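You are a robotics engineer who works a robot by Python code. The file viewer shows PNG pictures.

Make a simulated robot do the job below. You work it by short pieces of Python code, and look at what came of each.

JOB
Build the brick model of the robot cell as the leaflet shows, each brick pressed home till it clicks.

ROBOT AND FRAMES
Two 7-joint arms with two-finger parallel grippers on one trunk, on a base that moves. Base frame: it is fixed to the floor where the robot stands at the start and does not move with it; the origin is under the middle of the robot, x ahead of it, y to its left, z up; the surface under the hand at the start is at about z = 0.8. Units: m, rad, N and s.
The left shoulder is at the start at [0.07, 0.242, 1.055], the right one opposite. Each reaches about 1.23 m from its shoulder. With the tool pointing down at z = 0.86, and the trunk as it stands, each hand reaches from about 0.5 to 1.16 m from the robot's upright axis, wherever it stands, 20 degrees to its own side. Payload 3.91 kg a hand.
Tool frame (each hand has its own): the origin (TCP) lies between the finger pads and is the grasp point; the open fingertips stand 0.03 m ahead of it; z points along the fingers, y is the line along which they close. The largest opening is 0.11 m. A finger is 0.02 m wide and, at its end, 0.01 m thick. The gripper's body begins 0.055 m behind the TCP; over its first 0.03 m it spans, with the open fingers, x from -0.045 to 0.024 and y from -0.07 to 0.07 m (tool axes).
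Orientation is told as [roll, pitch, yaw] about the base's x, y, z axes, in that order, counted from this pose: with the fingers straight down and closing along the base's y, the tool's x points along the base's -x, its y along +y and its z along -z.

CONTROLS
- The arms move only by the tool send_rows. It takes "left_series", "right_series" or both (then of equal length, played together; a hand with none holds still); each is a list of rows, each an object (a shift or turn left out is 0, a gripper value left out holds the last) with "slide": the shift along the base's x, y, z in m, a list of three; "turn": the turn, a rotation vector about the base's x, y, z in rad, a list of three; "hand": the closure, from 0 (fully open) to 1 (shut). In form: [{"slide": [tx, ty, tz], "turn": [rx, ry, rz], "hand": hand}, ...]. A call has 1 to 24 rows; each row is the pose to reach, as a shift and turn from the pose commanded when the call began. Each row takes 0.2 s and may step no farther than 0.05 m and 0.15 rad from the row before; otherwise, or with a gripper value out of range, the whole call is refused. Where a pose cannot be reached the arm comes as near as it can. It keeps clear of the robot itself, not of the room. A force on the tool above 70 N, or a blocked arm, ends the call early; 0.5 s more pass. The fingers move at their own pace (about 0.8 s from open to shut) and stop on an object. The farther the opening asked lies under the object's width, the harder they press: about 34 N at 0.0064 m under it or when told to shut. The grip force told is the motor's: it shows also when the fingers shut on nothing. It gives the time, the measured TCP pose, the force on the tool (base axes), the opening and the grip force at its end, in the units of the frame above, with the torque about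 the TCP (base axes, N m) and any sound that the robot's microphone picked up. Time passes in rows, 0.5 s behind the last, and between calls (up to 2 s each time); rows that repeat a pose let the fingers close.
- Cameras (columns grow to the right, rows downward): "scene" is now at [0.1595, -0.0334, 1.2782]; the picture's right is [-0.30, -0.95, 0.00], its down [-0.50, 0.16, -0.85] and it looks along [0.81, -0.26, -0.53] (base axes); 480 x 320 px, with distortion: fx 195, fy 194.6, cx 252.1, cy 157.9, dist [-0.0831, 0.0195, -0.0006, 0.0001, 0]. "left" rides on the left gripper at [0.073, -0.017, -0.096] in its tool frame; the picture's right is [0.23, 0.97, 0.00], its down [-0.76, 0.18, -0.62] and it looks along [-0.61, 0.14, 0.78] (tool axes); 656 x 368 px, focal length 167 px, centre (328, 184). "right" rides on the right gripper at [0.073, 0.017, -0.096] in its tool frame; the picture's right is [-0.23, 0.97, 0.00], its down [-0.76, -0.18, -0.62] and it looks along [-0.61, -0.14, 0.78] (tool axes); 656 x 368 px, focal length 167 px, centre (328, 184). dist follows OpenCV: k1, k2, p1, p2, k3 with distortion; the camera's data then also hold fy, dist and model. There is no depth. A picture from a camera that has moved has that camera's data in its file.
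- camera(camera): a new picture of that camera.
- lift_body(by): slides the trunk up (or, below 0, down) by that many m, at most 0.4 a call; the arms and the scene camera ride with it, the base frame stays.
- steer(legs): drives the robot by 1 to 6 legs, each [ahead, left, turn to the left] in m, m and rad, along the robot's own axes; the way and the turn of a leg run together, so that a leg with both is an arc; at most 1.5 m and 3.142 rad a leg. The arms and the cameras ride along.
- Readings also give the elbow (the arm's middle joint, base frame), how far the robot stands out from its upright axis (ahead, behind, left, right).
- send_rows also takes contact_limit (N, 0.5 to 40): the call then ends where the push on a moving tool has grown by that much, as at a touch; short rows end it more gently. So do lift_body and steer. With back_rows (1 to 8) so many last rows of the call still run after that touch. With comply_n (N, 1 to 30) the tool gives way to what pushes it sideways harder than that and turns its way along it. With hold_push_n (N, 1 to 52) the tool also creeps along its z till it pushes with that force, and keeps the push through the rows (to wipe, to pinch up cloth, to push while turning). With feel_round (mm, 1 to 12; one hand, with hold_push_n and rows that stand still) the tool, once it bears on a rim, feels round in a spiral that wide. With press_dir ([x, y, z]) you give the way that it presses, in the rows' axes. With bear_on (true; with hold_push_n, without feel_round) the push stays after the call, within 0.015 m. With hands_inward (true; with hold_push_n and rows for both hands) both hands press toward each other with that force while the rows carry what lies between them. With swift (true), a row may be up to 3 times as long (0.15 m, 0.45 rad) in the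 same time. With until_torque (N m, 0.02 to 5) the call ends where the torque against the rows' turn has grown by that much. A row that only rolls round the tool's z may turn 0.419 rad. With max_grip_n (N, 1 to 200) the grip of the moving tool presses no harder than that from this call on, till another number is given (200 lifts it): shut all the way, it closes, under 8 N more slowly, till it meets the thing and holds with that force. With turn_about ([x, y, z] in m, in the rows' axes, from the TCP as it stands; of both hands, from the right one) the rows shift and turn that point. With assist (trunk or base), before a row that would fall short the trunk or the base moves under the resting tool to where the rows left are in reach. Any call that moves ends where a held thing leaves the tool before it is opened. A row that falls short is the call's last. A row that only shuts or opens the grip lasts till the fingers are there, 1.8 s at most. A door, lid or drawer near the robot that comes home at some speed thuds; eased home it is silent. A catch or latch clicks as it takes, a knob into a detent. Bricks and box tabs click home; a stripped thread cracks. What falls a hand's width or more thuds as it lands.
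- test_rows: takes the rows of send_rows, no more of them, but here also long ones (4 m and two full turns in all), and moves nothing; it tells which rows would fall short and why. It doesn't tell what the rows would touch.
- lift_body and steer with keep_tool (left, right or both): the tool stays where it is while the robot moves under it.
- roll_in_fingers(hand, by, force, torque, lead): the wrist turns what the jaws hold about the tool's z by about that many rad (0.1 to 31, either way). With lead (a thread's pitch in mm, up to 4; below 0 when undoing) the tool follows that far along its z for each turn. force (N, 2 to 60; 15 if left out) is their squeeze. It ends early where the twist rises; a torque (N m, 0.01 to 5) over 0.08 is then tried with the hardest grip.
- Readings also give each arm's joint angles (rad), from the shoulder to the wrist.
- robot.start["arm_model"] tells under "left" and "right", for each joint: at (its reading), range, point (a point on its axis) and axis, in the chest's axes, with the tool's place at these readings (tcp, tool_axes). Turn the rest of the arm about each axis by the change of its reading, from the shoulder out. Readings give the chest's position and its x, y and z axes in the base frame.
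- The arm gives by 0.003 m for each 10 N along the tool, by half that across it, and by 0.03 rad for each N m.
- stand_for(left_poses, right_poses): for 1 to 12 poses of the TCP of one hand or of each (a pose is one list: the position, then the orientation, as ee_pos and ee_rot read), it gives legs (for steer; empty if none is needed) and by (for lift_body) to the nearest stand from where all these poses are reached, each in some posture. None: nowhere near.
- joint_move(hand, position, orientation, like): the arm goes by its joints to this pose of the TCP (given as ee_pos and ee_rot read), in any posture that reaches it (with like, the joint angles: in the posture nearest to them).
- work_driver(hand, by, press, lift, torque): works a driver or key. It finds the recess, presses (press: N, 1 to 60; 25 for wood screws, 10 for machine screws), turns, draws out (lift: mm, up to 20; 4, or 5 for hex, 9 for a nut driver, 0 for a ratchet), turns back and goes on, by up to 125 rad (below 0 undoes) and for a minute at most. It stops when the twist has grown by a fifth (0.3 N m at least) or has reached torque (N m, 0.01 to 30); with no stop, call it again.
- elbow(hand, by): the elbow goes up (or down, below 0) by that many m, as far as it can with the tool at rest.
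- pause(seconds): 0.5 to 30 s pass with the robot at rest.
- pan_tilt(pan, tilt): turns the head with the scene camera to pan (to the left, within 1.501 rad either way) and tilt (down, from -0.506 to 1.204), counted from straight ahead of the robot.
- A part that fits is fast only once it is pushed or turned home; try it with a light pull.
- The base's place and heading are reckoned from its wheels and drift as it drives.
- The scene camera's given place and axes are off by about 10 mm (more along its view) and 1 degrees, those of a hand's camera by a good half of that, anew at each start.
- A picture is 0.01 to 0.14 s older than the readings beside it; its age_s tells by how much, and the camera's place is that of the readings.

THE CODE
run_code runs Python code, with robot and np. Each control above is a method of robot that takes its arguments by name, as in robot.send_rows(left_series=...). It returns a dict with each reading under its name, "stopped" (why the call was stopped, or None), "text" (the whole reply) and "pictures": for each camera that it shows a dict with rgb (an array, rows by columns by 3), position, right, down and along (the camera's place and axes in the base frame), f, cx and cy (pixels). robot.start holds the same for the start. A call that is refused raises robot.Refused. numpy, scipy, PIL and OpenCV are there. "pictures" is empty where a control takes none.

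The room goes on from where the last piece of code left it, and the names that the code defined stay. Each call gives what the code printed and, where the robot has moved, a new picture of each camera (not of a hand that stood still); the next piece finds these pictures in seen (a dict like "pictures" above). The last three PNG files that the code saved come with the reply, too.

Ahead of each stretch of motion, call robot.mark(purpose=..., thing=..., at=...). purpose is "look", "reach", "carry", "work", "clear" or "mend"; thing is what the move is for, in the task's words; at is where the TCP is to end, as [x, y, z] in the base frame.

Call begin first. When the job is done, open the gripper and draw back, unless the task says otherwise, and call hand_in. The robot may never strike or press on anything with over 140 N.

Request:
begin()

```text
The code runs in /workdir/runs/start0.
time: 0.0
left_ee_pos: [0.6284, 0.1278, 1.0664]
left_ee_rot: [0.0, 0.001, -0.002]
left_force: [0.3, -0.1, -0.1]
left_torque: [0.01, -0.03, -0.01]
left_opening: 0.1102
left_grasp_force: 0.0
left_joint angles: [1.566, 0.726, -1.131, 2.072, -1.363, 1.951, -1.758]
left_elbow: [0.4959, 0.5745, 1.0681]
right_ee_pos: [0.7202, -0.4325, 1.0455]
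right_ee_rot: [0.002, 0.001, -0.001]
right_force: [1.2, 1.0, -0.1]
right_torque: [0.01, 0.0, -0.02]
right_opening: 0.1099
right_grasp_force: 0.1
right_joint angles: [1.396, 1.08, -0.976, 1.834, -1.543, 2.012, -2.409]
right_elbow: [0.3531, -0.7047, 1.0257]
trunk travel left (down, up): [-0.5, 0.44]
robot x, y, heading: [0.0007, -0.0013, 0.002]
stands out: [0.788, 0.27, 0.666, 0.802]
chest position: [0.0107, -0.0033, 1.0549]
chest axes: [[1.0, 0.0, -0.0091], [0.0, 1.0, 0.0017], [0.0091, -0.0017, 1.0]]
head pan, tilt: [-0.309, 0.548]
at 0 s; pictures: scene, right, left
```

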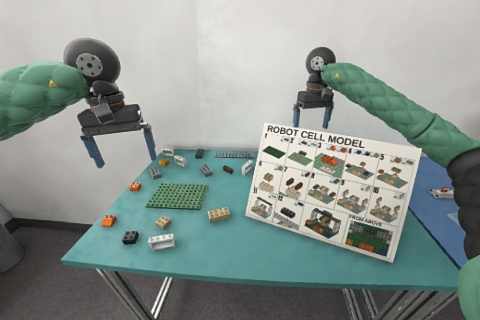

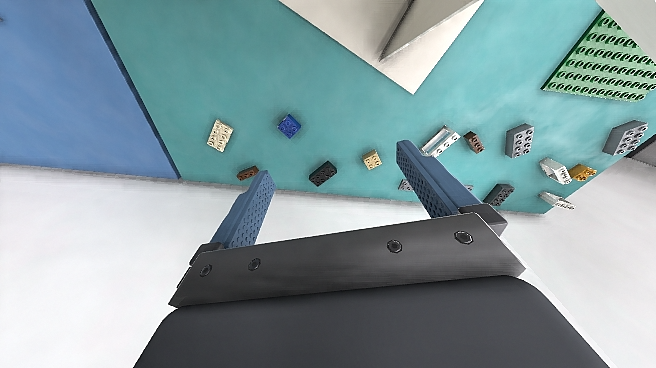

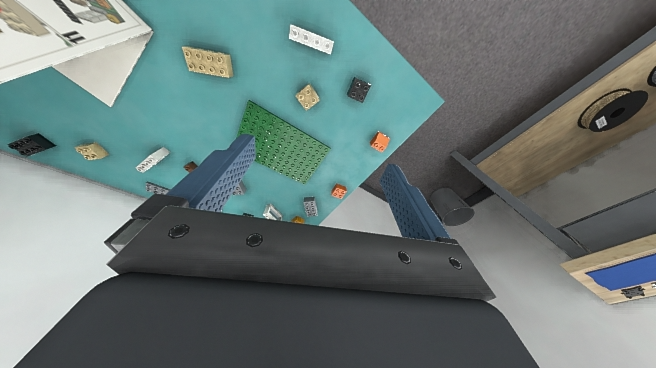

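```python
import cv2, os, json
from PIL import Image
print(robot.start.keys())
for k,v in robot.start['pictures'].items():
    print(k,{a:(b if a!='rgb' else b.shape) for a,b in v.items()})
print(robot.start['arm_model'])
def save(img,name,box=None,s=3):
    if box: img=img[box[1]:box[3],box[0]:box[2]]
    img=cv2.resize(img,None,fx=s,fy=s,interpolation=cv2.INTER_CUBIC)
    Image.fromarray(img).save(name)
P0=robot.start['pictures']
save(P0['scene']['rgb'],'a.png',(235,115,430,270),7)
save(P0['scene']['rgb'],'b.png',(80,135,270,265),7)
print(os.getcwd(), os.listdir('.'))
print([m for m in dir(robot) if not m.startswith('_')])
```

```text
dict_keys(['stopped', 'text', 'time', 'left_ee_pos', 'left_ee_rot', 'left_force', 'left_torque', 'left_opening', 'left_grasp_force', 'left_joint angles', 'left_elbow', 'right_ee_pos', 'right_ee_rot', 'right_force', 'right_torque', 'right_opening', 'right_grasp_force', 'right_joint angles', 'right_elbow', 'trunk travel left (down, up)', 'robot x, y, heading', 'stands out', 'chest position', 'chest axes', 'head pan, tilt', 'pictures', 'arm_model'])
scene {'position': array([ 0.1595, -0.0334,  1.2782]), 'right': array([-0.3045, -0.9525,  0.0012]), 'down': array([-0.5045,  0.1602, -0.8485]), 'along': array([ 0.808 , -0.2589, -0.5293]), 'f': 195.0, 'cx': 252.1, 'cy': 157.9, 'fy': 194.6, 'dist': array([-0.0831,  0.0195, -0.0006,  0.0001,  0.    ]), 'model': 'radial', 'age_s': 0.037, 'rgb': (320, 480, 3)}
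right {'position': array([ 0.6486, -0.414 ,  1.1406]), 'right': array([ 0.2266,  0.974 , -0.0011]), 'down': array([ 0.7618, -0.1765,  0.6234]), 'along': array([ 0.607 , -0.1421, -0.7819]), 'f': 166.6, 'cx': 328.0, 'cy': 184.0, 'age_s': 0.053, 'rgb': (368, 656, 3)}
left {'position': array([0.5561, 0.1111, 1.1626]), 'right': array([-0.2286,  0.9736,  0.0023]), 'down': array([0.7629, 0.1777, 0.6217]), 'along': array([ 0.6048,  0.1439, -0.7833]), 'f': 166.6, 'cx': 328.0, 'cy': 184.0, 'age_s': 0.044, 'rgb': (368, 656, 3)}
{'left': {'at': [1.56539, 0.72571, -1.13097, 2.07118, -1.36293, 1.95093, -1.75737], 'range': [[-1.15192, 2.96706], [-0.40143, 2.56563], [-2.56563, 2.56563], [0.03491, 2.51327], [-2.86234, 2.86234], [-2.00713, 2.00713], [-3.00197, 3.00197]], 'point': [[0.0604, 0.1576, 0.001], [0.0604, 0.2443, 0.0009], [0.1817, 0.3519, 0.0012], [0.4871, 0.5781, 0.0177], [0.5488, 0.442, 0.0855], [0.6053, 0.1326, 0.213], [0.6063, 0.1325, 0.158]], 'axis': [[0.0, -1.0, 0.0017], [-0.0038, 0.0017, 1.0], [-0.748, -0.6637, -0.0017], [0.286, -0.32, -0.9032], [-0.1666, 0.9116, -0.3758], [0.9823, 0.1864, 0.0166], [-0.0172, 0.002, 0.9998]], 'slides': [False, False, False, False, False, False, False], 'tcp': [0.6086, 0.1322, 0.0231], 'tool_axes': [[-0.9999, -0.0008, -0.0172], [-0.0008, 1.0, -0.002], [0.0172, -0.002, -0.9998]]}, 'right': {'at': [1.39679, 1.08018, -0.97616, 1.83382, -1.54252, 2.01219, -2.40786], 'range': [[-1.15192, 2.96706], [-0.40143, 2.56563], [-2.56563, 2.56563], [0.03491, 2.51327], [-2.86234, 2.86234], [-2.00713, 2.00713], [-3.00197, 3.00197]], 'point': [[0.0604, -0.1541, 0.0016], [0.0604, -0.2407, 0.0017], [0.1358, -0.3839, -0.0106], [0.3418, -0.7033, -0.0233], [0.4724, -0.6342, 0.048], [0.6977, -0.4282, 0.1963], [0.6987, -0.4284, 0.1413]], 'axis': [[0.0, -1.0, 0.0017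], [-0.1641, -0.0016, -0.9864], [0.4647, -0.8822, -0.0758], [-0.3515, -0.2624, 0.8986], [0.6639, 0.6069, 0.4369], [-0.6697, 0.7425, -0.0137], [0.0173, -0.0029, -0.9998]], 'slides': [False, False, False, False, False, False, False], 'tcp': [0.701, -0.4288, 0.0063], 'tool_axes': [[-0.9999, -0.0002, -0.0173], [-0.0002, 1.0, -0.0029], [0.0173, -0.0029, -0.9998]]}}
/workdir/runs/start0 ['now.json', '.link', '.new', 'a.png', '.mark', '.shown', 'printed.txt', 'pics', 'b.png']
['Refused', 'start']
at 0 s; pictures: a.png, b.png
```

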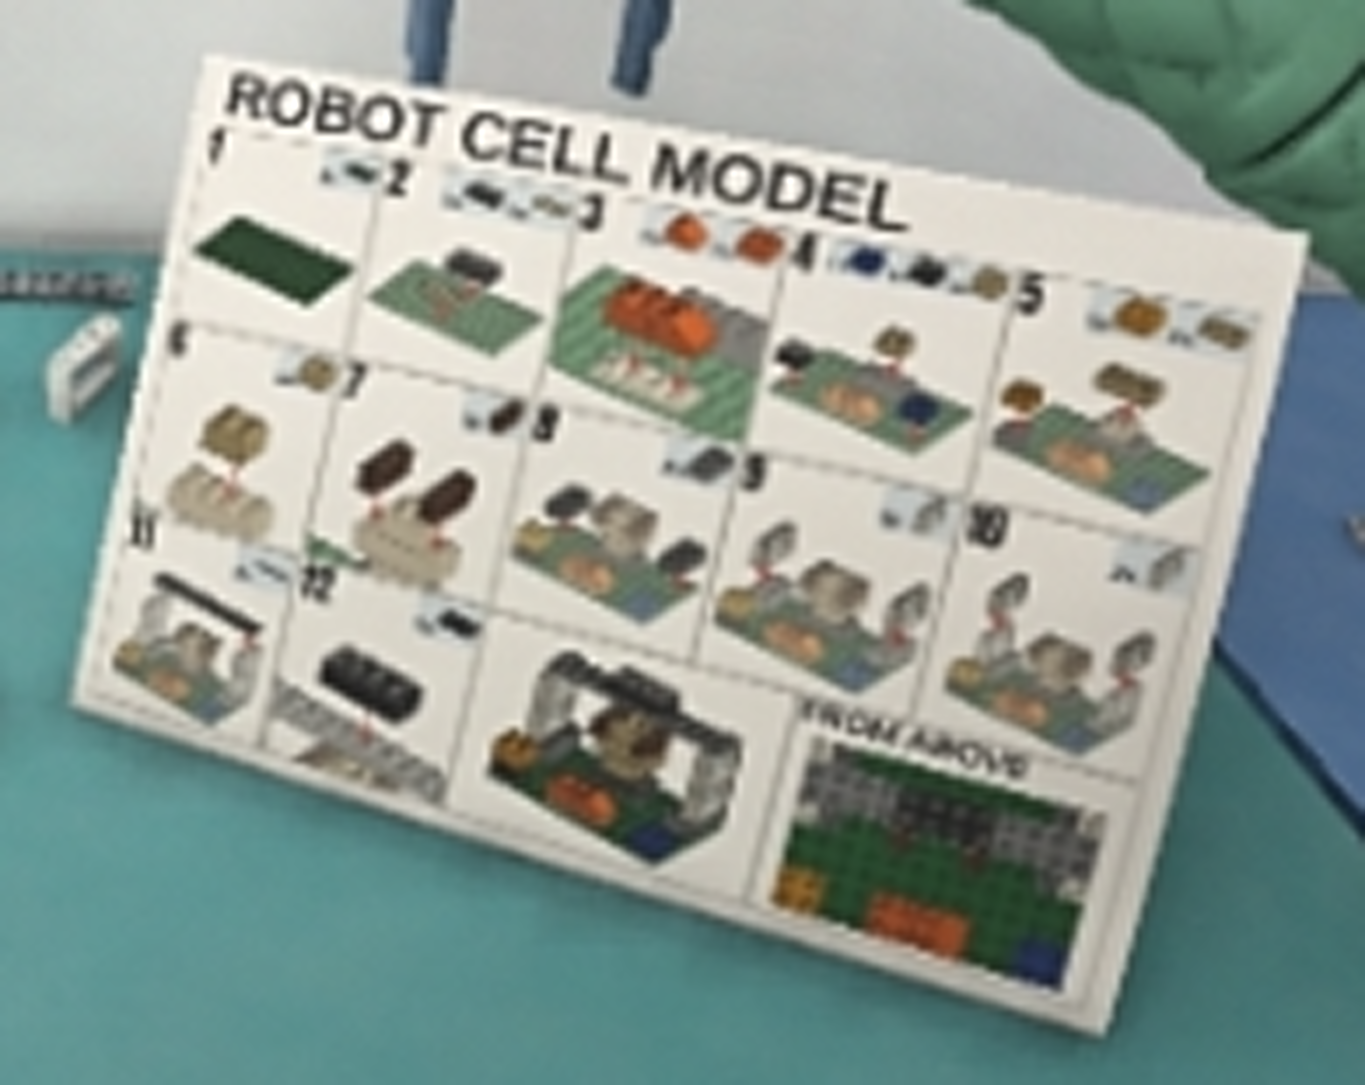

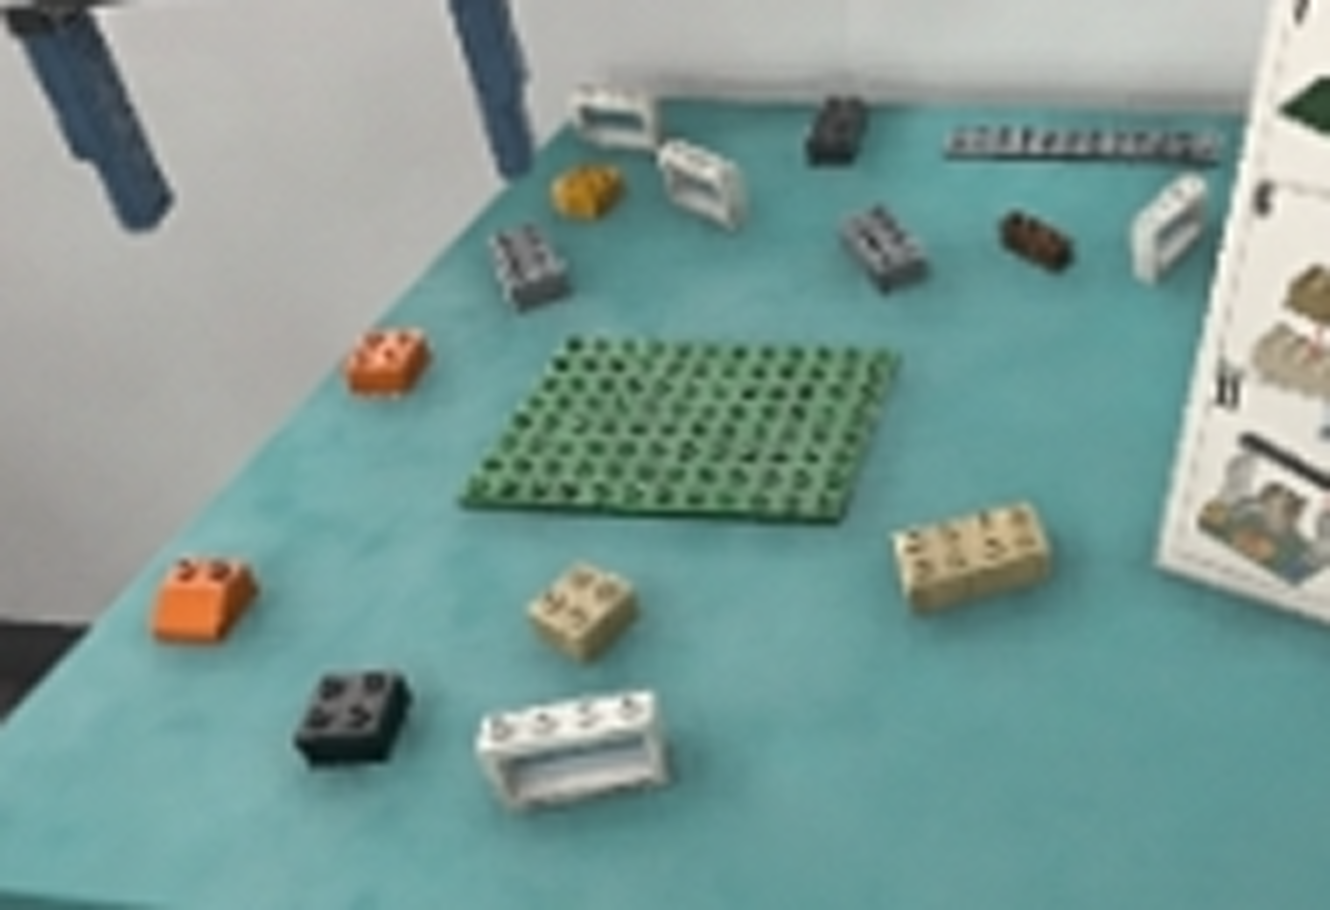

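```python
from scipy.spatial.transform import Rotation as Rot
from scipy.optimize import least_squares
def camR(c): return np.stack([c['right'],c['down'],c['along']],1)
def project(c,P):
    P=np.asarray(P,float); q=(P-c['position'])@camR(c)
    x=q[...,0]/q[...,2]; y=q[...,1]/q[...,2]
    if 'dist' in c and c['dist'] is not None:
        k1,k2,p1,p2,k3=c['dist']; r2=x*x+y*y; d=1+k1*r2+k2*r2**2+k3*r2**3
        x,y=x*d+2*p1*x*y+p2*(r2+2*x*x), y*d+p1*(r2+2*y*y)+2*p2*x*y
    u=c['f']*x+c['cx']; v=c.get('fy',c['f'])*y+c['cy']
    u=np.where(q[...,2]>0,u,-1e4)
    return np.stack([u,v],-1)
def ray(c,uv):
    uv=np.asarray(uv,float).reshape(-1,2)
    K=np.array([[c['f'],0,c['cx']],[0,c.get('fy',c['f']),c['cy']],[0,0,1]])
    d=c.get('dist',None)
    n=cv2.undistortPoints(uv[:,None,:],K,d).reshape(-1,2)
    r=np.c_[n,np.ones(len(n))]@camR(c).T
    return r/np.linalg.norm(r,axis=1,keepdims=True)
def onz(c,uv,z):
    r=ray(c,uv); t=(z-c['position'][2])/r[:,2]
    return c['position']+r*t[:,None]
def ortho(c,xr,yr,z,res=0.001,grid=0.05):
    # picture: up = +x, left = +y
    xs=np.arange(xr[1],xr[0],-res); ys=np.arange(yr[1],yr[0],-res)
    X,Y=np.meshgrid(xs,ys,indexing='ij')
    uv=project(c,np.stack([X,Y,np.full_like(X,z)],-1)).astype(np.float32)
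    im=cv2.remap(c['rgb'],uv[...,0],uv[...,1],cv2.INTER_CUBIC)
    if grid:
        for x in np.arange(np.ceil(xr[0]/grid)*grid,xr[1],grid):
            r=int(round((xr[1]-x)/res)); cv2.line(im,(0,r),(12,r),(255,0,0),1); cv2.putText(im,'%.2f'%x,(14,r+4),0,0.4,(255,0,0),1)
        for y in np.arange(np.ceil(yr[0]/grid)*grid,yr[1],grid):
            cc=int(round((yr[1]-y)/res)); cv2.line(im,(cc,0),(cc,12),(255,0,0),1); cv2.putText(im,'%.2f'%y,(cc-16,24),0,0.4,(255,0,0),1)
    return im
def sv(im,name): Image.fromarray(im).save(name)
for k in ['scene','left','right']:
    sv(ortho(P0[k],(0.35,1.2),(-0.7,0.5),0.8),k+'_o.png')
print(robot.start['text'])
print(os.listdir('pics'))
```

```text
time: 0.0
left_ee_pos: [0.6284, 0.1278, 1.0664]
left_ee_rot: [0.0, 0.001, -0.002]
left_force: [0.3, -0.1, -0.1]
left_torque: [0.01, -0.03, -0.01]
left_opening: 0.1102
left_grasp_force: 0.0
left_joint angles: [1.566, 0.726, -1.131, 2.072, -1.363, 1.951, -1.758]
left_elbow: [0.4959, 0.5745, 1.0681]
right_ee_pos: [0.7202, -0.4325, 1.0455]
right_ee_rot: [0.002, 0.001, -0.001]
right_force: [1.2, 1.0, -0.1]
right_torque: [0.01, 0.0, -0.02]
right_opening: 0.1099
right_grasp_force: 0.1
right_joint angles: [1.396, 1.08, -0.976, 1.834, -1.543, 2.012, -2.409]
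right_elbow: [0.3531, -0.7047, 1.0257]
trunk travel left (down, up): [-0.5, 0.44]
robot x, y, heading: [0.0007, -0.0013, 0.002]
stands out: [0.788, 0.27, 0.666, 0.802]
chest position: [0.0107, -0.0033, 1.0549]
chest axes: [[1.0, 0.0, -0.0091], [0.0, 1.0, 0.0017], [0.0091, -0.0017, 1.0]]
head pan, tilt: [-0.309, 0.548]
['001_scene.png', '001_right.png', '000_scene.png', '000_left.json', '001_right.json', '000_left.png', '000_scene.json', '000_right.png', '001_left.png', '001_left.json', '001_scene.json', '000_right.json']
at 0 s; pictures: scene_o.png, left_o.png, right_o.png
```

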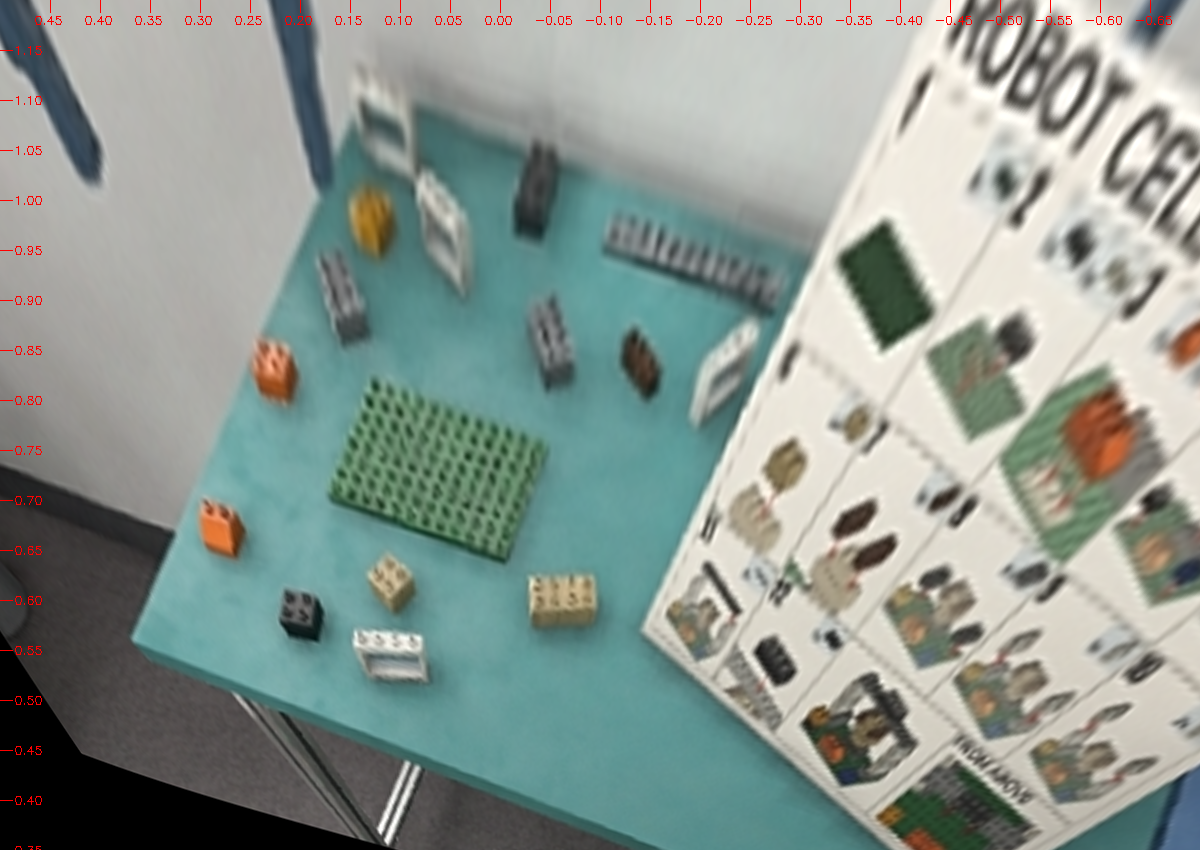

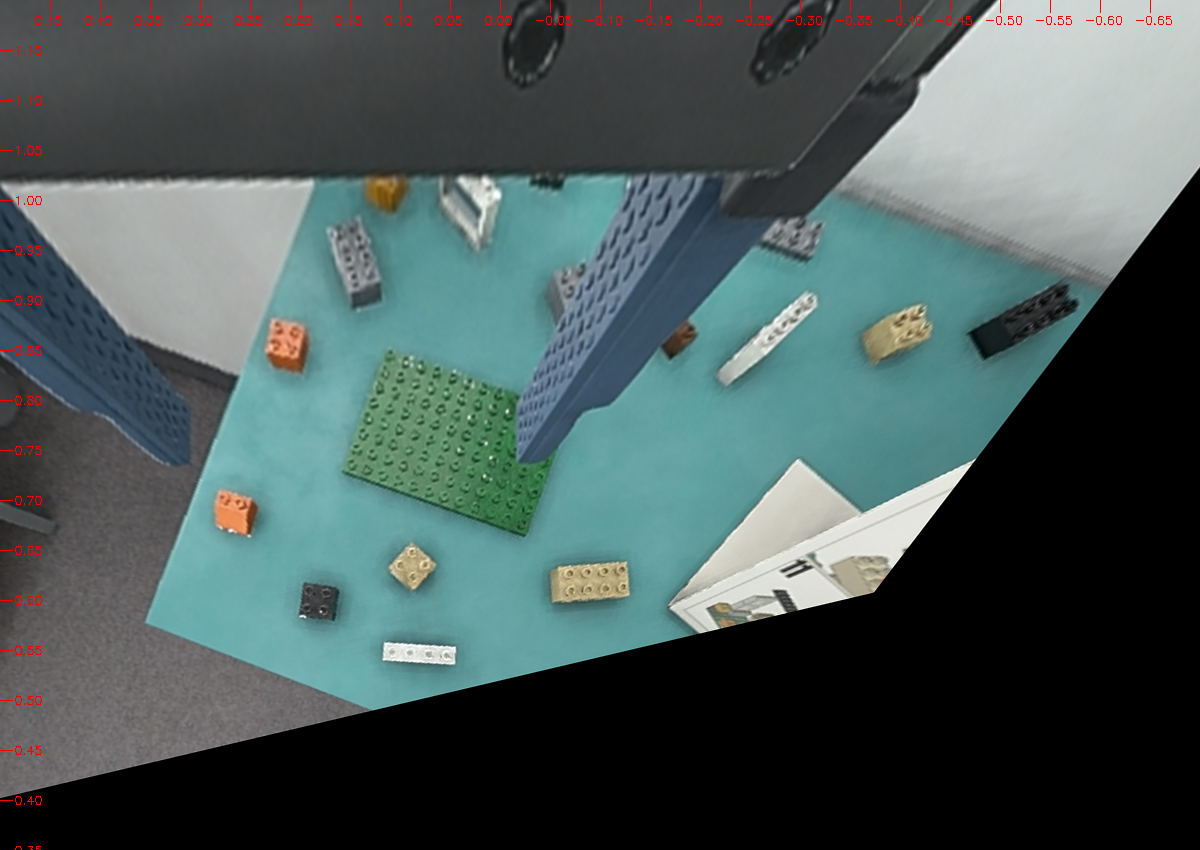

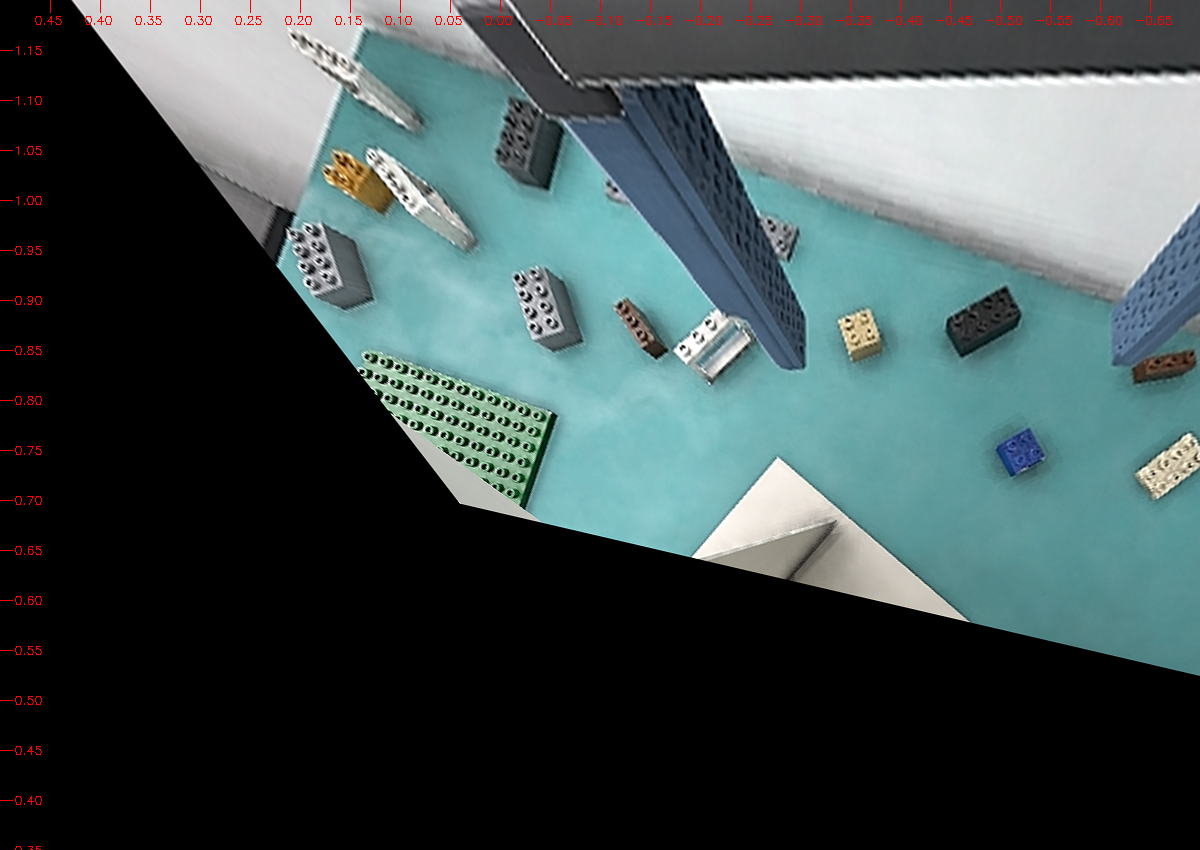

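```python
c=P0['scene']
px=np.array([[205,55],[1308,235],[1104,1037],[72,706]])/7+np.array([235,115])-0.5+0.07
print(px)
def leaf(p):
    x,y,yaw,tilt,W,H=p
    u=np.array([np.cos(yaw),np.sin(yaw),0]); b=np.array([-np.sin(yaw),np.cos(yaw),0])
    v=np.sin(tilt)*b+np.cos(tilt)*np.array([0,0,1.])
    o=np.array([x,y,0.803])
    return np.array([o+H*v,o+W*u+H*v,o+W*u,o]),u,v
r=least_squares(lambda p:(project(c,leaf(p)[0])-px).ravel(),[0.57,-0.15,-2.3,0.3,0.42,0.3])
print(r.x,r.fun.round(2)); LC,Lu,Lv=leaf(r.x); print(LC,Lu,Lv,np.cross(Lu,Lv))
LP=r.x
def planeimg(c,o,u,v,ur,vr,res):
    a=np.arange(ur[0],ur[1],res); b=np.arange(vr[1],vr[0],-res)
    A,B=np.meshgrid(a,b)
    uv=project(c,o+A[...,None]*u+B[...,None]*v).astype(np.float32)
    return cv2.remap(c['rgb'],uv[...,0],uv[...,1],cv2.INTER_LANCZOS4)
ims=[robot.camera(camera='scene')['pictures']['scene'] for i in range(6)]
cc=dict(ims[0]); cc['rgb']=np.mean([i['rgb'] for i in ims],0).round().astype(np.uint8)
print(np.std([i['rgb'].astype(float) for i in ims],0).mean())
sv(planeimg(cc,LC[3],Lu,Lv,(0,LP[4]),(0,LP[5]),0.0003),'a.png')
save(P0['right']['rgb'],'b.png',(180,80,656,230),3)
save(P0['left']['rgb'],'c.png',(0,0,456,230),3)
```

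```text
[[263.85571429 122.42714286]
 [421.42714286 148.14142857]
 [392.28428571 262.71285714]
 [244.85571429 215.42714286]]
[ 0.56506254 -0.13846275 -2.28142889  0.54762316  0.41549078  0.29773708] [ 0.33 -0.33  0.09  0.34 -0.05 -0.37 -0.41  0.34]
[[ 0.68255957 -0.23958412  1.05719734]
 [ 0.41152939 -0.5545051   1.05719734]
 [ 0.29403236 -0.45338373  0.803     ]
 [ 0.56506254 -0.13846275  0.803     ]] [-0.65231335 -0.7579494   0.        ] [ 0.39463351 -0.33963311  0.85376446] [-0.64711026  0.55692195  0.52065944]
0.6649605743916249
at 0 s; pictures: a.png, b.png, c.png
```

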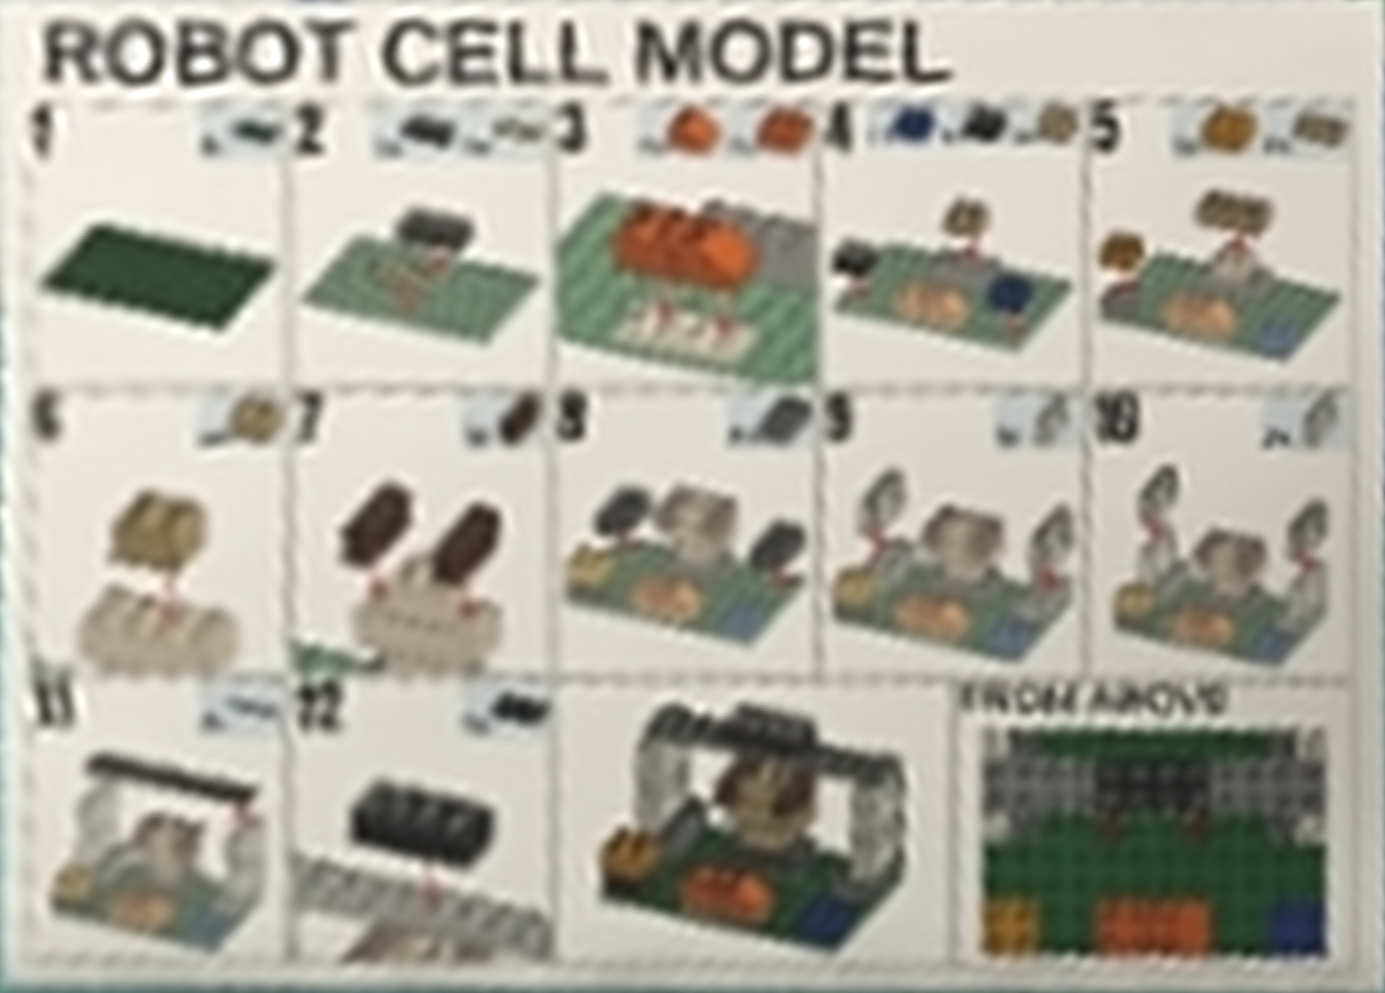

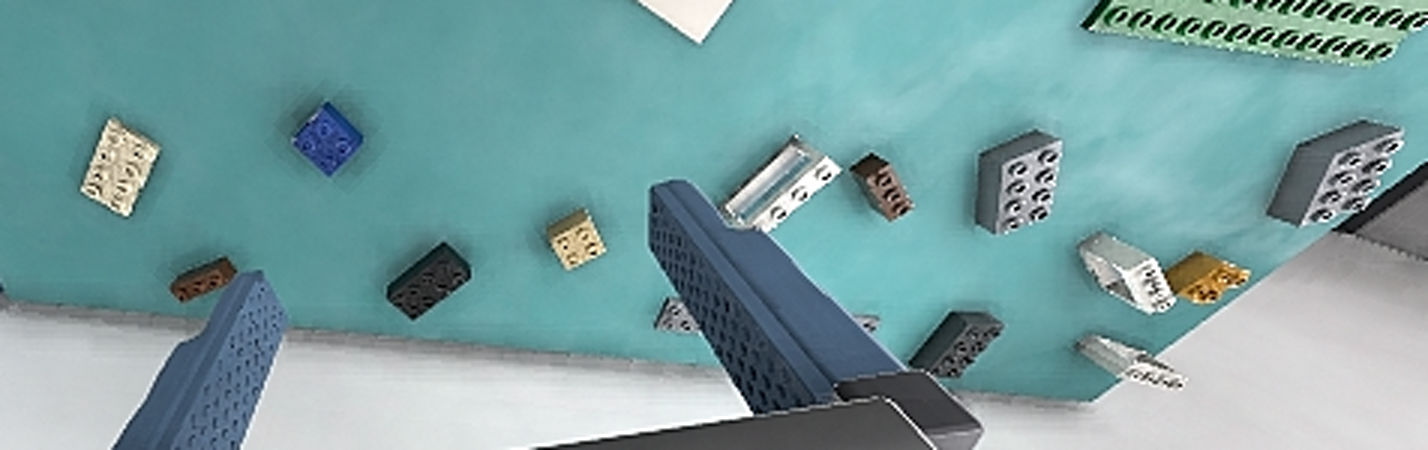

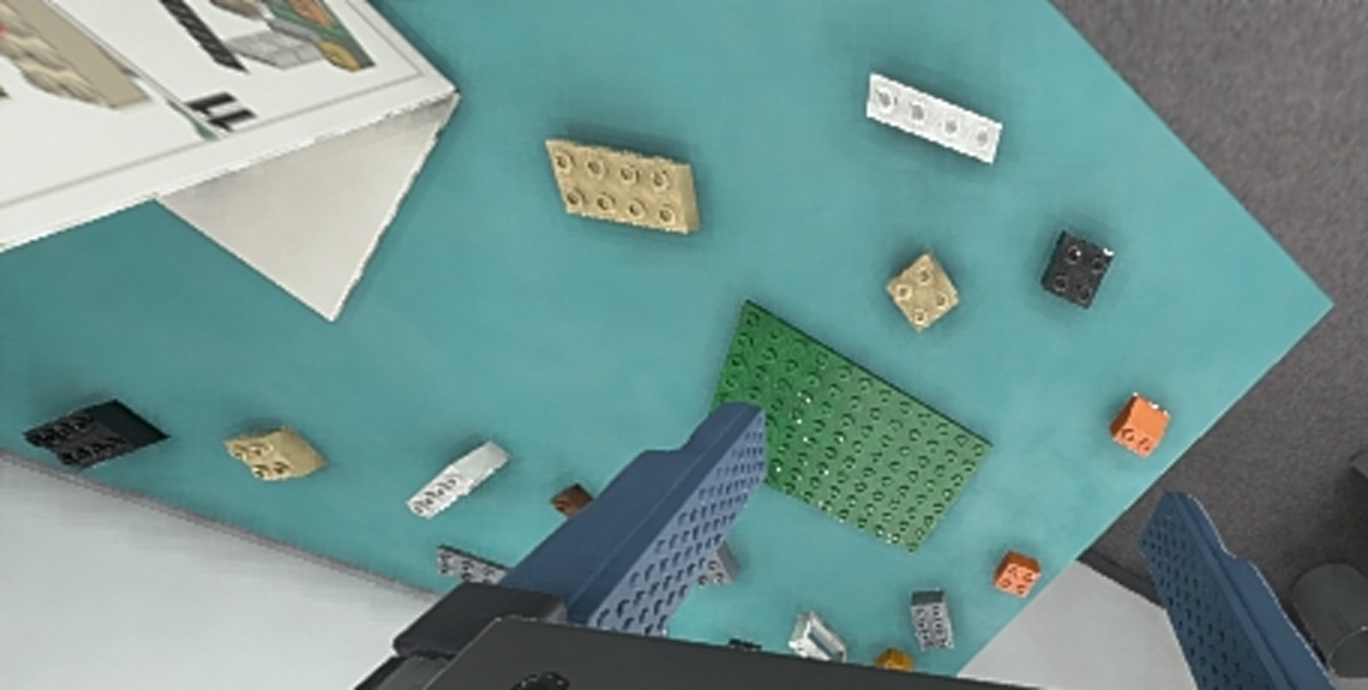

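```python
R0=np.diag([-1.,1,-1])
def rpy2R(r): return Rot.from_euler('xyz',r).as_matrix()@R0
def R2rpy(R): return Rot.from_matrix(R@R0.T).as_euler('xyz')
def Rz(a): return Rot.from_rotvec([0,0,a]).as_matrix()
def rv(v): return Rot.from_rotvec(v).as_matrix()
def logR(R): return Rot.from_matrix(R).as_rotvec()
def orthn(M):
    U,S,Vt=np.linalg.svd(M); return U@Vt
last=robot.start
def pose(h,r=None):
    r=r or last
    return np.array(r[h+'_ee_pos'],float),rpy2R(r[h+'_ee_rot'])
HE0={}
for h in ['left','right']:
    p,R=pose(h); c=P0[h]
    HE0[h]=(R.T@(c['position']-p),orthn(R.T@camR(c)))
    print(h,HE0[h])
def mkcam(p,R,he,rgb=None,f=166.6):
    Rc=R@he[1]
    return dict(position=p+R@he[0],right=Rc[:,0],down=Rc[:,1],along=Rc[:,2],f=f,cx=328.,cy=184.,rgb=rgb)
Lo=np.array([0.593,-0.168,0.803]); Ln=np.cross(Lu,Lv)
leafimg=planeimg(cc,LC[3],Lu,Lv,(0,LP[4]),(0,LP[5]),0.0005)
mask=np.zeros((368,656),np.uint8)
cv2.fillPoly(mask,[np.array([(0,368),(105,280),(105,240),(150,200),(215,150),(245,133),(257,140),(255,160),(222,212),(420,235),(380,180),(388,162),(415,185),(455,240),(498,298),(560,368)])],1)
def simview(p,R):
    c=mkcam(p,R,HE0['left'])
    q=project(c,np.array([Lo+0.3*Lv,Lo+0.3*Lv+0.42*Lu,Lo+0.42*Lu,Lo]))
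    h,w=leafimg.shape[:2]
    H=cv2.getPerspectiveTransform(np.float32([[0,0],[w,0],[w,h],[0,h]]),np.float32(q))
    im=cv2.warpPerspective(leafimg,H,(656,368)); im[mask>0]=(60,60,90); return im
def viewpose(u,v,d,tilt,roll=0.):
    # camera at leaflet coords u,v, distance d ; tool z tilted toward +v by tilt
    z=-Ln*np.cos(tilt)+Lv*np.sin(tilt); y=-Lu; x=np.cross(y,z)
    R=np.stack([x,y,z],1)@Rz(roll)
    cp=Lo+u*Lu+v*Lv+d*Ln
    return cp-R@HE0['left'][0],R
out=[]
for a in [(0.14,0.16,0.17,0.0,0),(0.14,0.07,0.17,0.0,0),(0.18,0.16,0.2,-0.35,0),(0.18,0.10,0.2,-0.2,0)]:
    p,R=viewpose(*a); out.append(simview(p,R)); print(a,p.round(3),R2rpy(R).round(2),'tipdist',(p+0.03*R[:,2]-Lo)@Ln)
sv(np.vstack([np.hstack(out[:2]),np.hstack(out[2:])]),'a.png')
```

```text
left (array([ 0.07236262, -0.01684457, -0.09612769]), array([[ 0.23055834, -0.76188714, -0.60528575],
       [ 0.9730563 ,  0.1791971 ,  0.14508565],
       [-0.00207344, -0.62242782,  0.78267446]]))
right (array([ 0.07171353,  0.01861841, -0.09499129]), array([[-0.22561348, -0.7612867 , -0.60789894],
       [ 0.97421278, -0.17448821, -0.14305006],
       [ 0.00283091, -0.62449694,  0.78102213]]))
(0.14, 0.16, 0.17, 0.0, 0) [ 0.557 -0.299  1.04 ] [ 0.   -1.02 -0.71] tipdist 0.043872314543373724
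(0.14, 0.07, 0.17, 0.0, 0) [ 0.521 -0.269  0.963] [ 0.   -1.02 -0.71] tipdist 0.043872314543373855
(0.18, 0.16, 0.2, -0.35, 0) [ 0.509 -0.311  1.014] [-0.   -0.67 -0.71] tipdist 0.05670611045698338
(0.18, 0.1, 0.2, -0.2, 0) [ 0.487 -0.292  0.98 ] [-0.   -0.82 -0.71] tipdist 0.06201023779793182
at 0 s; pictures: a.png
```

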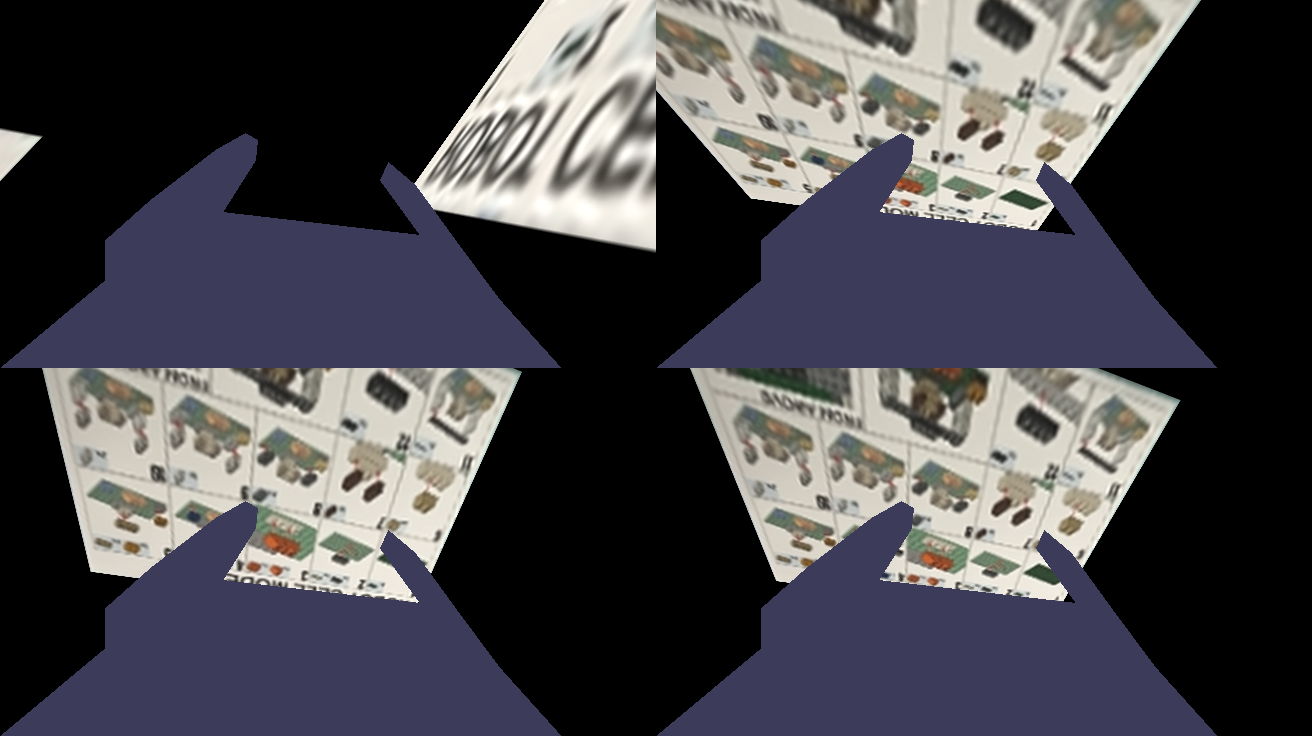

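```python
from scipy.spatial.transform import Slerp
from scipy.interpolate import PchipInterpolator
CMD={h:pose(h) for h in ['left','right']}
LOG=[]
def row(h,p,R,hand=None,base=None):
    p0,Rb=base or CMD[h]
    d={'slide':[float(x) for x in p-p0],'turn':[float(x) for x in logR(R@Rb.T)]}
    if hand is not None: d['hand']=float(np.clip(hand,0,1))
    return d
def spline(start,wps,vmax=0.04,wmax=0.13,ease=True,minrows=2):
    # wps: list of (p,R); returns list of (p,R,s) along a smooth path
    pts=[start]+list(wps)
    P=np.array([p for p,_ in pts]); Rs=[R for _,R in pts]
    seg=np.array([max(np.linalg.norm(P[i+1]-P[i])/vmax,np.linalg.norm(logR(Rs[i+1]@Rs[i].T))/wmax,1e-3) for i in range(len(P)-1)])
    t=np.r_[0,np.cumsum(seg)]
    f=PchipInterpolator(t,P) if len(P)>2 else (lambda x:np.stack([np.interp(x,t,P[:,k]) for k in range(3)],-1))
    sl=Slerp(t,Rot.from_matrix(np.array(Rs)))
    tt=np.linspace(0,t[-1],400); PP=f(tt); RR=sl(np.clip(tt,0,t[-1]))
    ds=np.maximum(np.linalg.norm(np.diff(PP,axis=0),axis=1)/vmax,np.linalg.norm((RR[1:]*RR[:-1].inv()).as_rotvec(),axis=1)/wmax)+1e-9
    S=np.r_[0,np.cumsum(ds)]
    n=max(minrows,int(np.ceil(S[-1]+(1.0 if ease else 0))))
    w=np.ones(n)
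    if ease and n>2: w[0]=0.55; w[-1]=0.45
    s=np.cumsum(w)/w.sum()*S[-1]
    ts=np.clip(np.interp(s,S,tt),0,t[-1]); ts[-1]=t[-1]
    return [(np.array(f(x)),sl(x).as_matrix(),np.interp(x,t,np.arange(len(t)))) for x in ts]
def brief(r,h):
    return '%s t=%.1f pos=%s rot=%s F=%s T=%s open=%.4f grip=%.1f stop=%s'%(h,r['time'],r[h+'_ee_pos'],r[h+'_ee_rot'],r[h+'_force'],r[h+'_torque'],r[h+'_opening'],r[h+'_grasp_force'],r['stopped'])
def extra(r):
    keys=('time','left_','right_','trunk travel','robot x','stands out','chest','head pan')
    return ' | '.join(l for l in r['text'].split('\n') if not l.startswith(keys))
def test(h,wps):
    r=robot.test_rows(**{h+'_series':[row(h,p,R) for p,R in wps]}); return r['text']
pA,RA=viewpose(0.15,0.19,0.17,-0.1); pB,RB=viewpose(0.21,0.04,0.175,-0.05)
mid=(np.array([0.55,-0.10,1.09]),rpy2R([0,-0.5,-0.4]))
print(pA,R2rpy(RA),pB,R2rpy(RB))
print(test('left',[mid,(pA,RA),(pB,RB)]))
for p,R in [(pA,RA),(pB,RB)]: print((p+0.03*R[:,2]-Lo)@Ln)
```

```text
[ 0.56230871 -0.31726471  1.05344487] [-2.22044605e-16 -9.23173166e-01 -7.10632563e-01] [ 0.46063606 -0.30892322  0.93399733] [-2.22044605e-16 -9.73173166e-01 -7.10632563e-01]
every row is in reach
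0.03727822009423738
0.04541331770966242
at 0 s; pictures: scene
```

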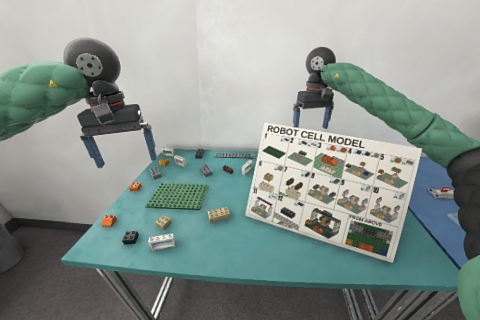

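```python
PICS=[]
def keep(r,h,tag=''):
    if h in r['pictures']:
        p,R=pose(h,r); PICS.append(dict(h=h,p=p,R=R,rgb=r['pictures'][h]['rgb'],cam=r['pictures'][h],tag=tag,t=r.get('time'),open=r.get(h+'_opening')))
        return PICS[-1]
def send(rows,verbose=True,**kw):
    # rows: {hand:[(p,R,grip),...]} absolute poses
    global last
    n=len(next(iter(rows.values())))
    for i in range(0,n,24):
        args={h+'_series':[row(h,*x) for x in v[i:i+24]] for h,v in rows.items()}
        r=robot.send_rows(**args,**kw); last=r
        for h,v in rows.items():
            e=v[i:i+24][-1]
            CMD[h]=(np.array(e[0]),e[1]) if not r['stopped'] else pose(h,r)
        LOG.append(r['text'])
        if r['stopped']: break
    if verbose:
        for h in rows: print(brief(r,h))
        x=extra(r)
        if x: print('  >>',x)
    return r
def move(h,wps,hand=None,vmax=0.04,wmax=0.13,**kw):
    s=spline(CMD[h],wps,vmax,wmax)
    return send({h:[(p,R,hand) for p,R,_ in s]},**kw)
def snap(h,tag='',n=1):
    rs=[robot.camera(camera=h) for i in range(n)]
    c=rs[-1]['pictures'][h]
    rgb=np.mean([x['pictures'][h]['rgb'] for x in rs],0).round().astype(np.uint8)
    if h=='scene':
        c=dict(c); c['rgb']=rgb; return c
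    p,R=pose(h)
    PICS.append(dict(h=h,p=p,R=R,rgb=rgb,cam=c,tag=tag,t=last['time'],open=last[h+'_opening'])); return PICS[-1]
keep(robot.start,'left','start'); keep(robot.start,'right','start')
p1,R1=viewpose(0.12,0.17,0.215,-0.15)
robot.mark(purpose='look',thing='leaflet',at=p1.tolist())
r=move('left',[mid,(p1,R1)])
v=snap('left','leaf1',3)
print(robot.camera(camera='left').keys())
c=dict(v['cam']); c['rgb']=v['rgb']
sv(planeimg(c,Lo,Lu,Lv,(-0.02,0.44),(-0.02,0.32),0.0003),'a.png')
```

```text
left t=3.6 pos=[0.5449, -0.2597, 1.0532] rot=[-0.007, -0.868, -0.699] F=[-0.3, 0.0, 0.4] T=[0.02, -0.02, 0.0] open=0.1102 grip=0.0 stop=None
  >> left joints allow a turn about the tool's z of: [2.793, -5.585]
dict_keys(['stopped', 'text', 'taken', 'pictures'])
at 4 s; pictures: scene, left, a.png
```

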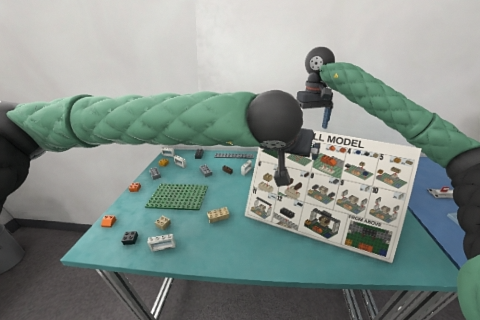

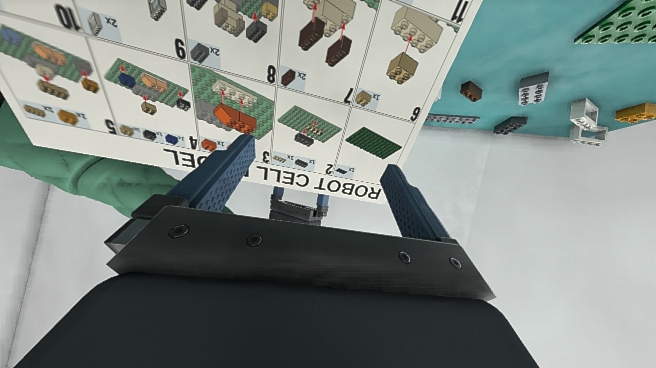

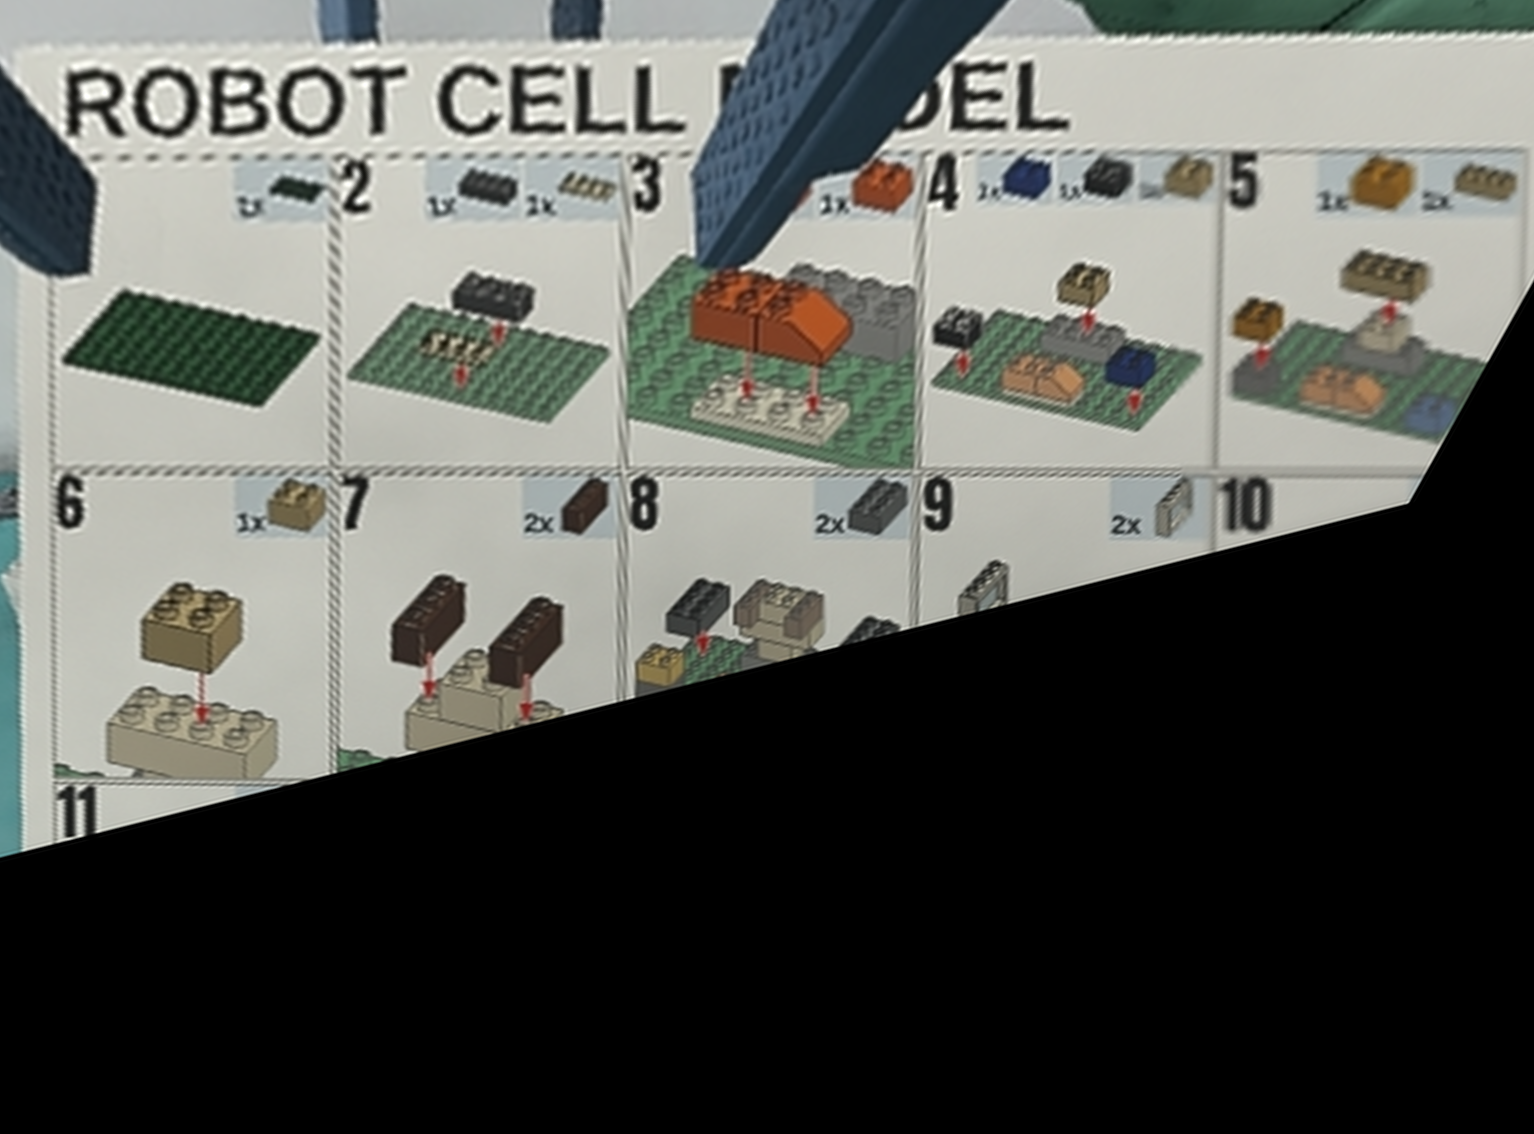

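```python
sv(planeimg(c,Lo,Lu,Lv,(0.075,0.35),(0.175,0.28),0.00018),'b.png')
p2,R2=viewpose(0.25,0.035,0.195,-0.1)
print(p2,(p2+0.03*R2[:,2]-Lo)@Ln)
robot.mark(purpose='look',thing='leaflet',at=p2.tolist())
r=move('left',[(p2,R2)])
v=snap('left','leaf2',3)
c=dict(v['cam']); c['rgb']=v['rgb']
sv(planeimg(c,Lo,Lu,Lv,(-0.02,0.48),(-0.02,0.32),0.0003),'a.png')
```

```text
[ 0.41973142 -0.32649347  0.93412787] 0.062278220094237405
left t=5.3 pos=[0.4166, -0.3245, 0.9334] rot=[-0.007, -0.921, -0.702] F=[0.0, -0.5, -0.3] T=[0.0, 0.02, -0.01] open=0.1102 grip=0.0 stop=None
  >> left joints allow a turn about the tool's z of: [2.094, -5.061]
at 5 s; pictures: scene, left, b.png, a.png
```

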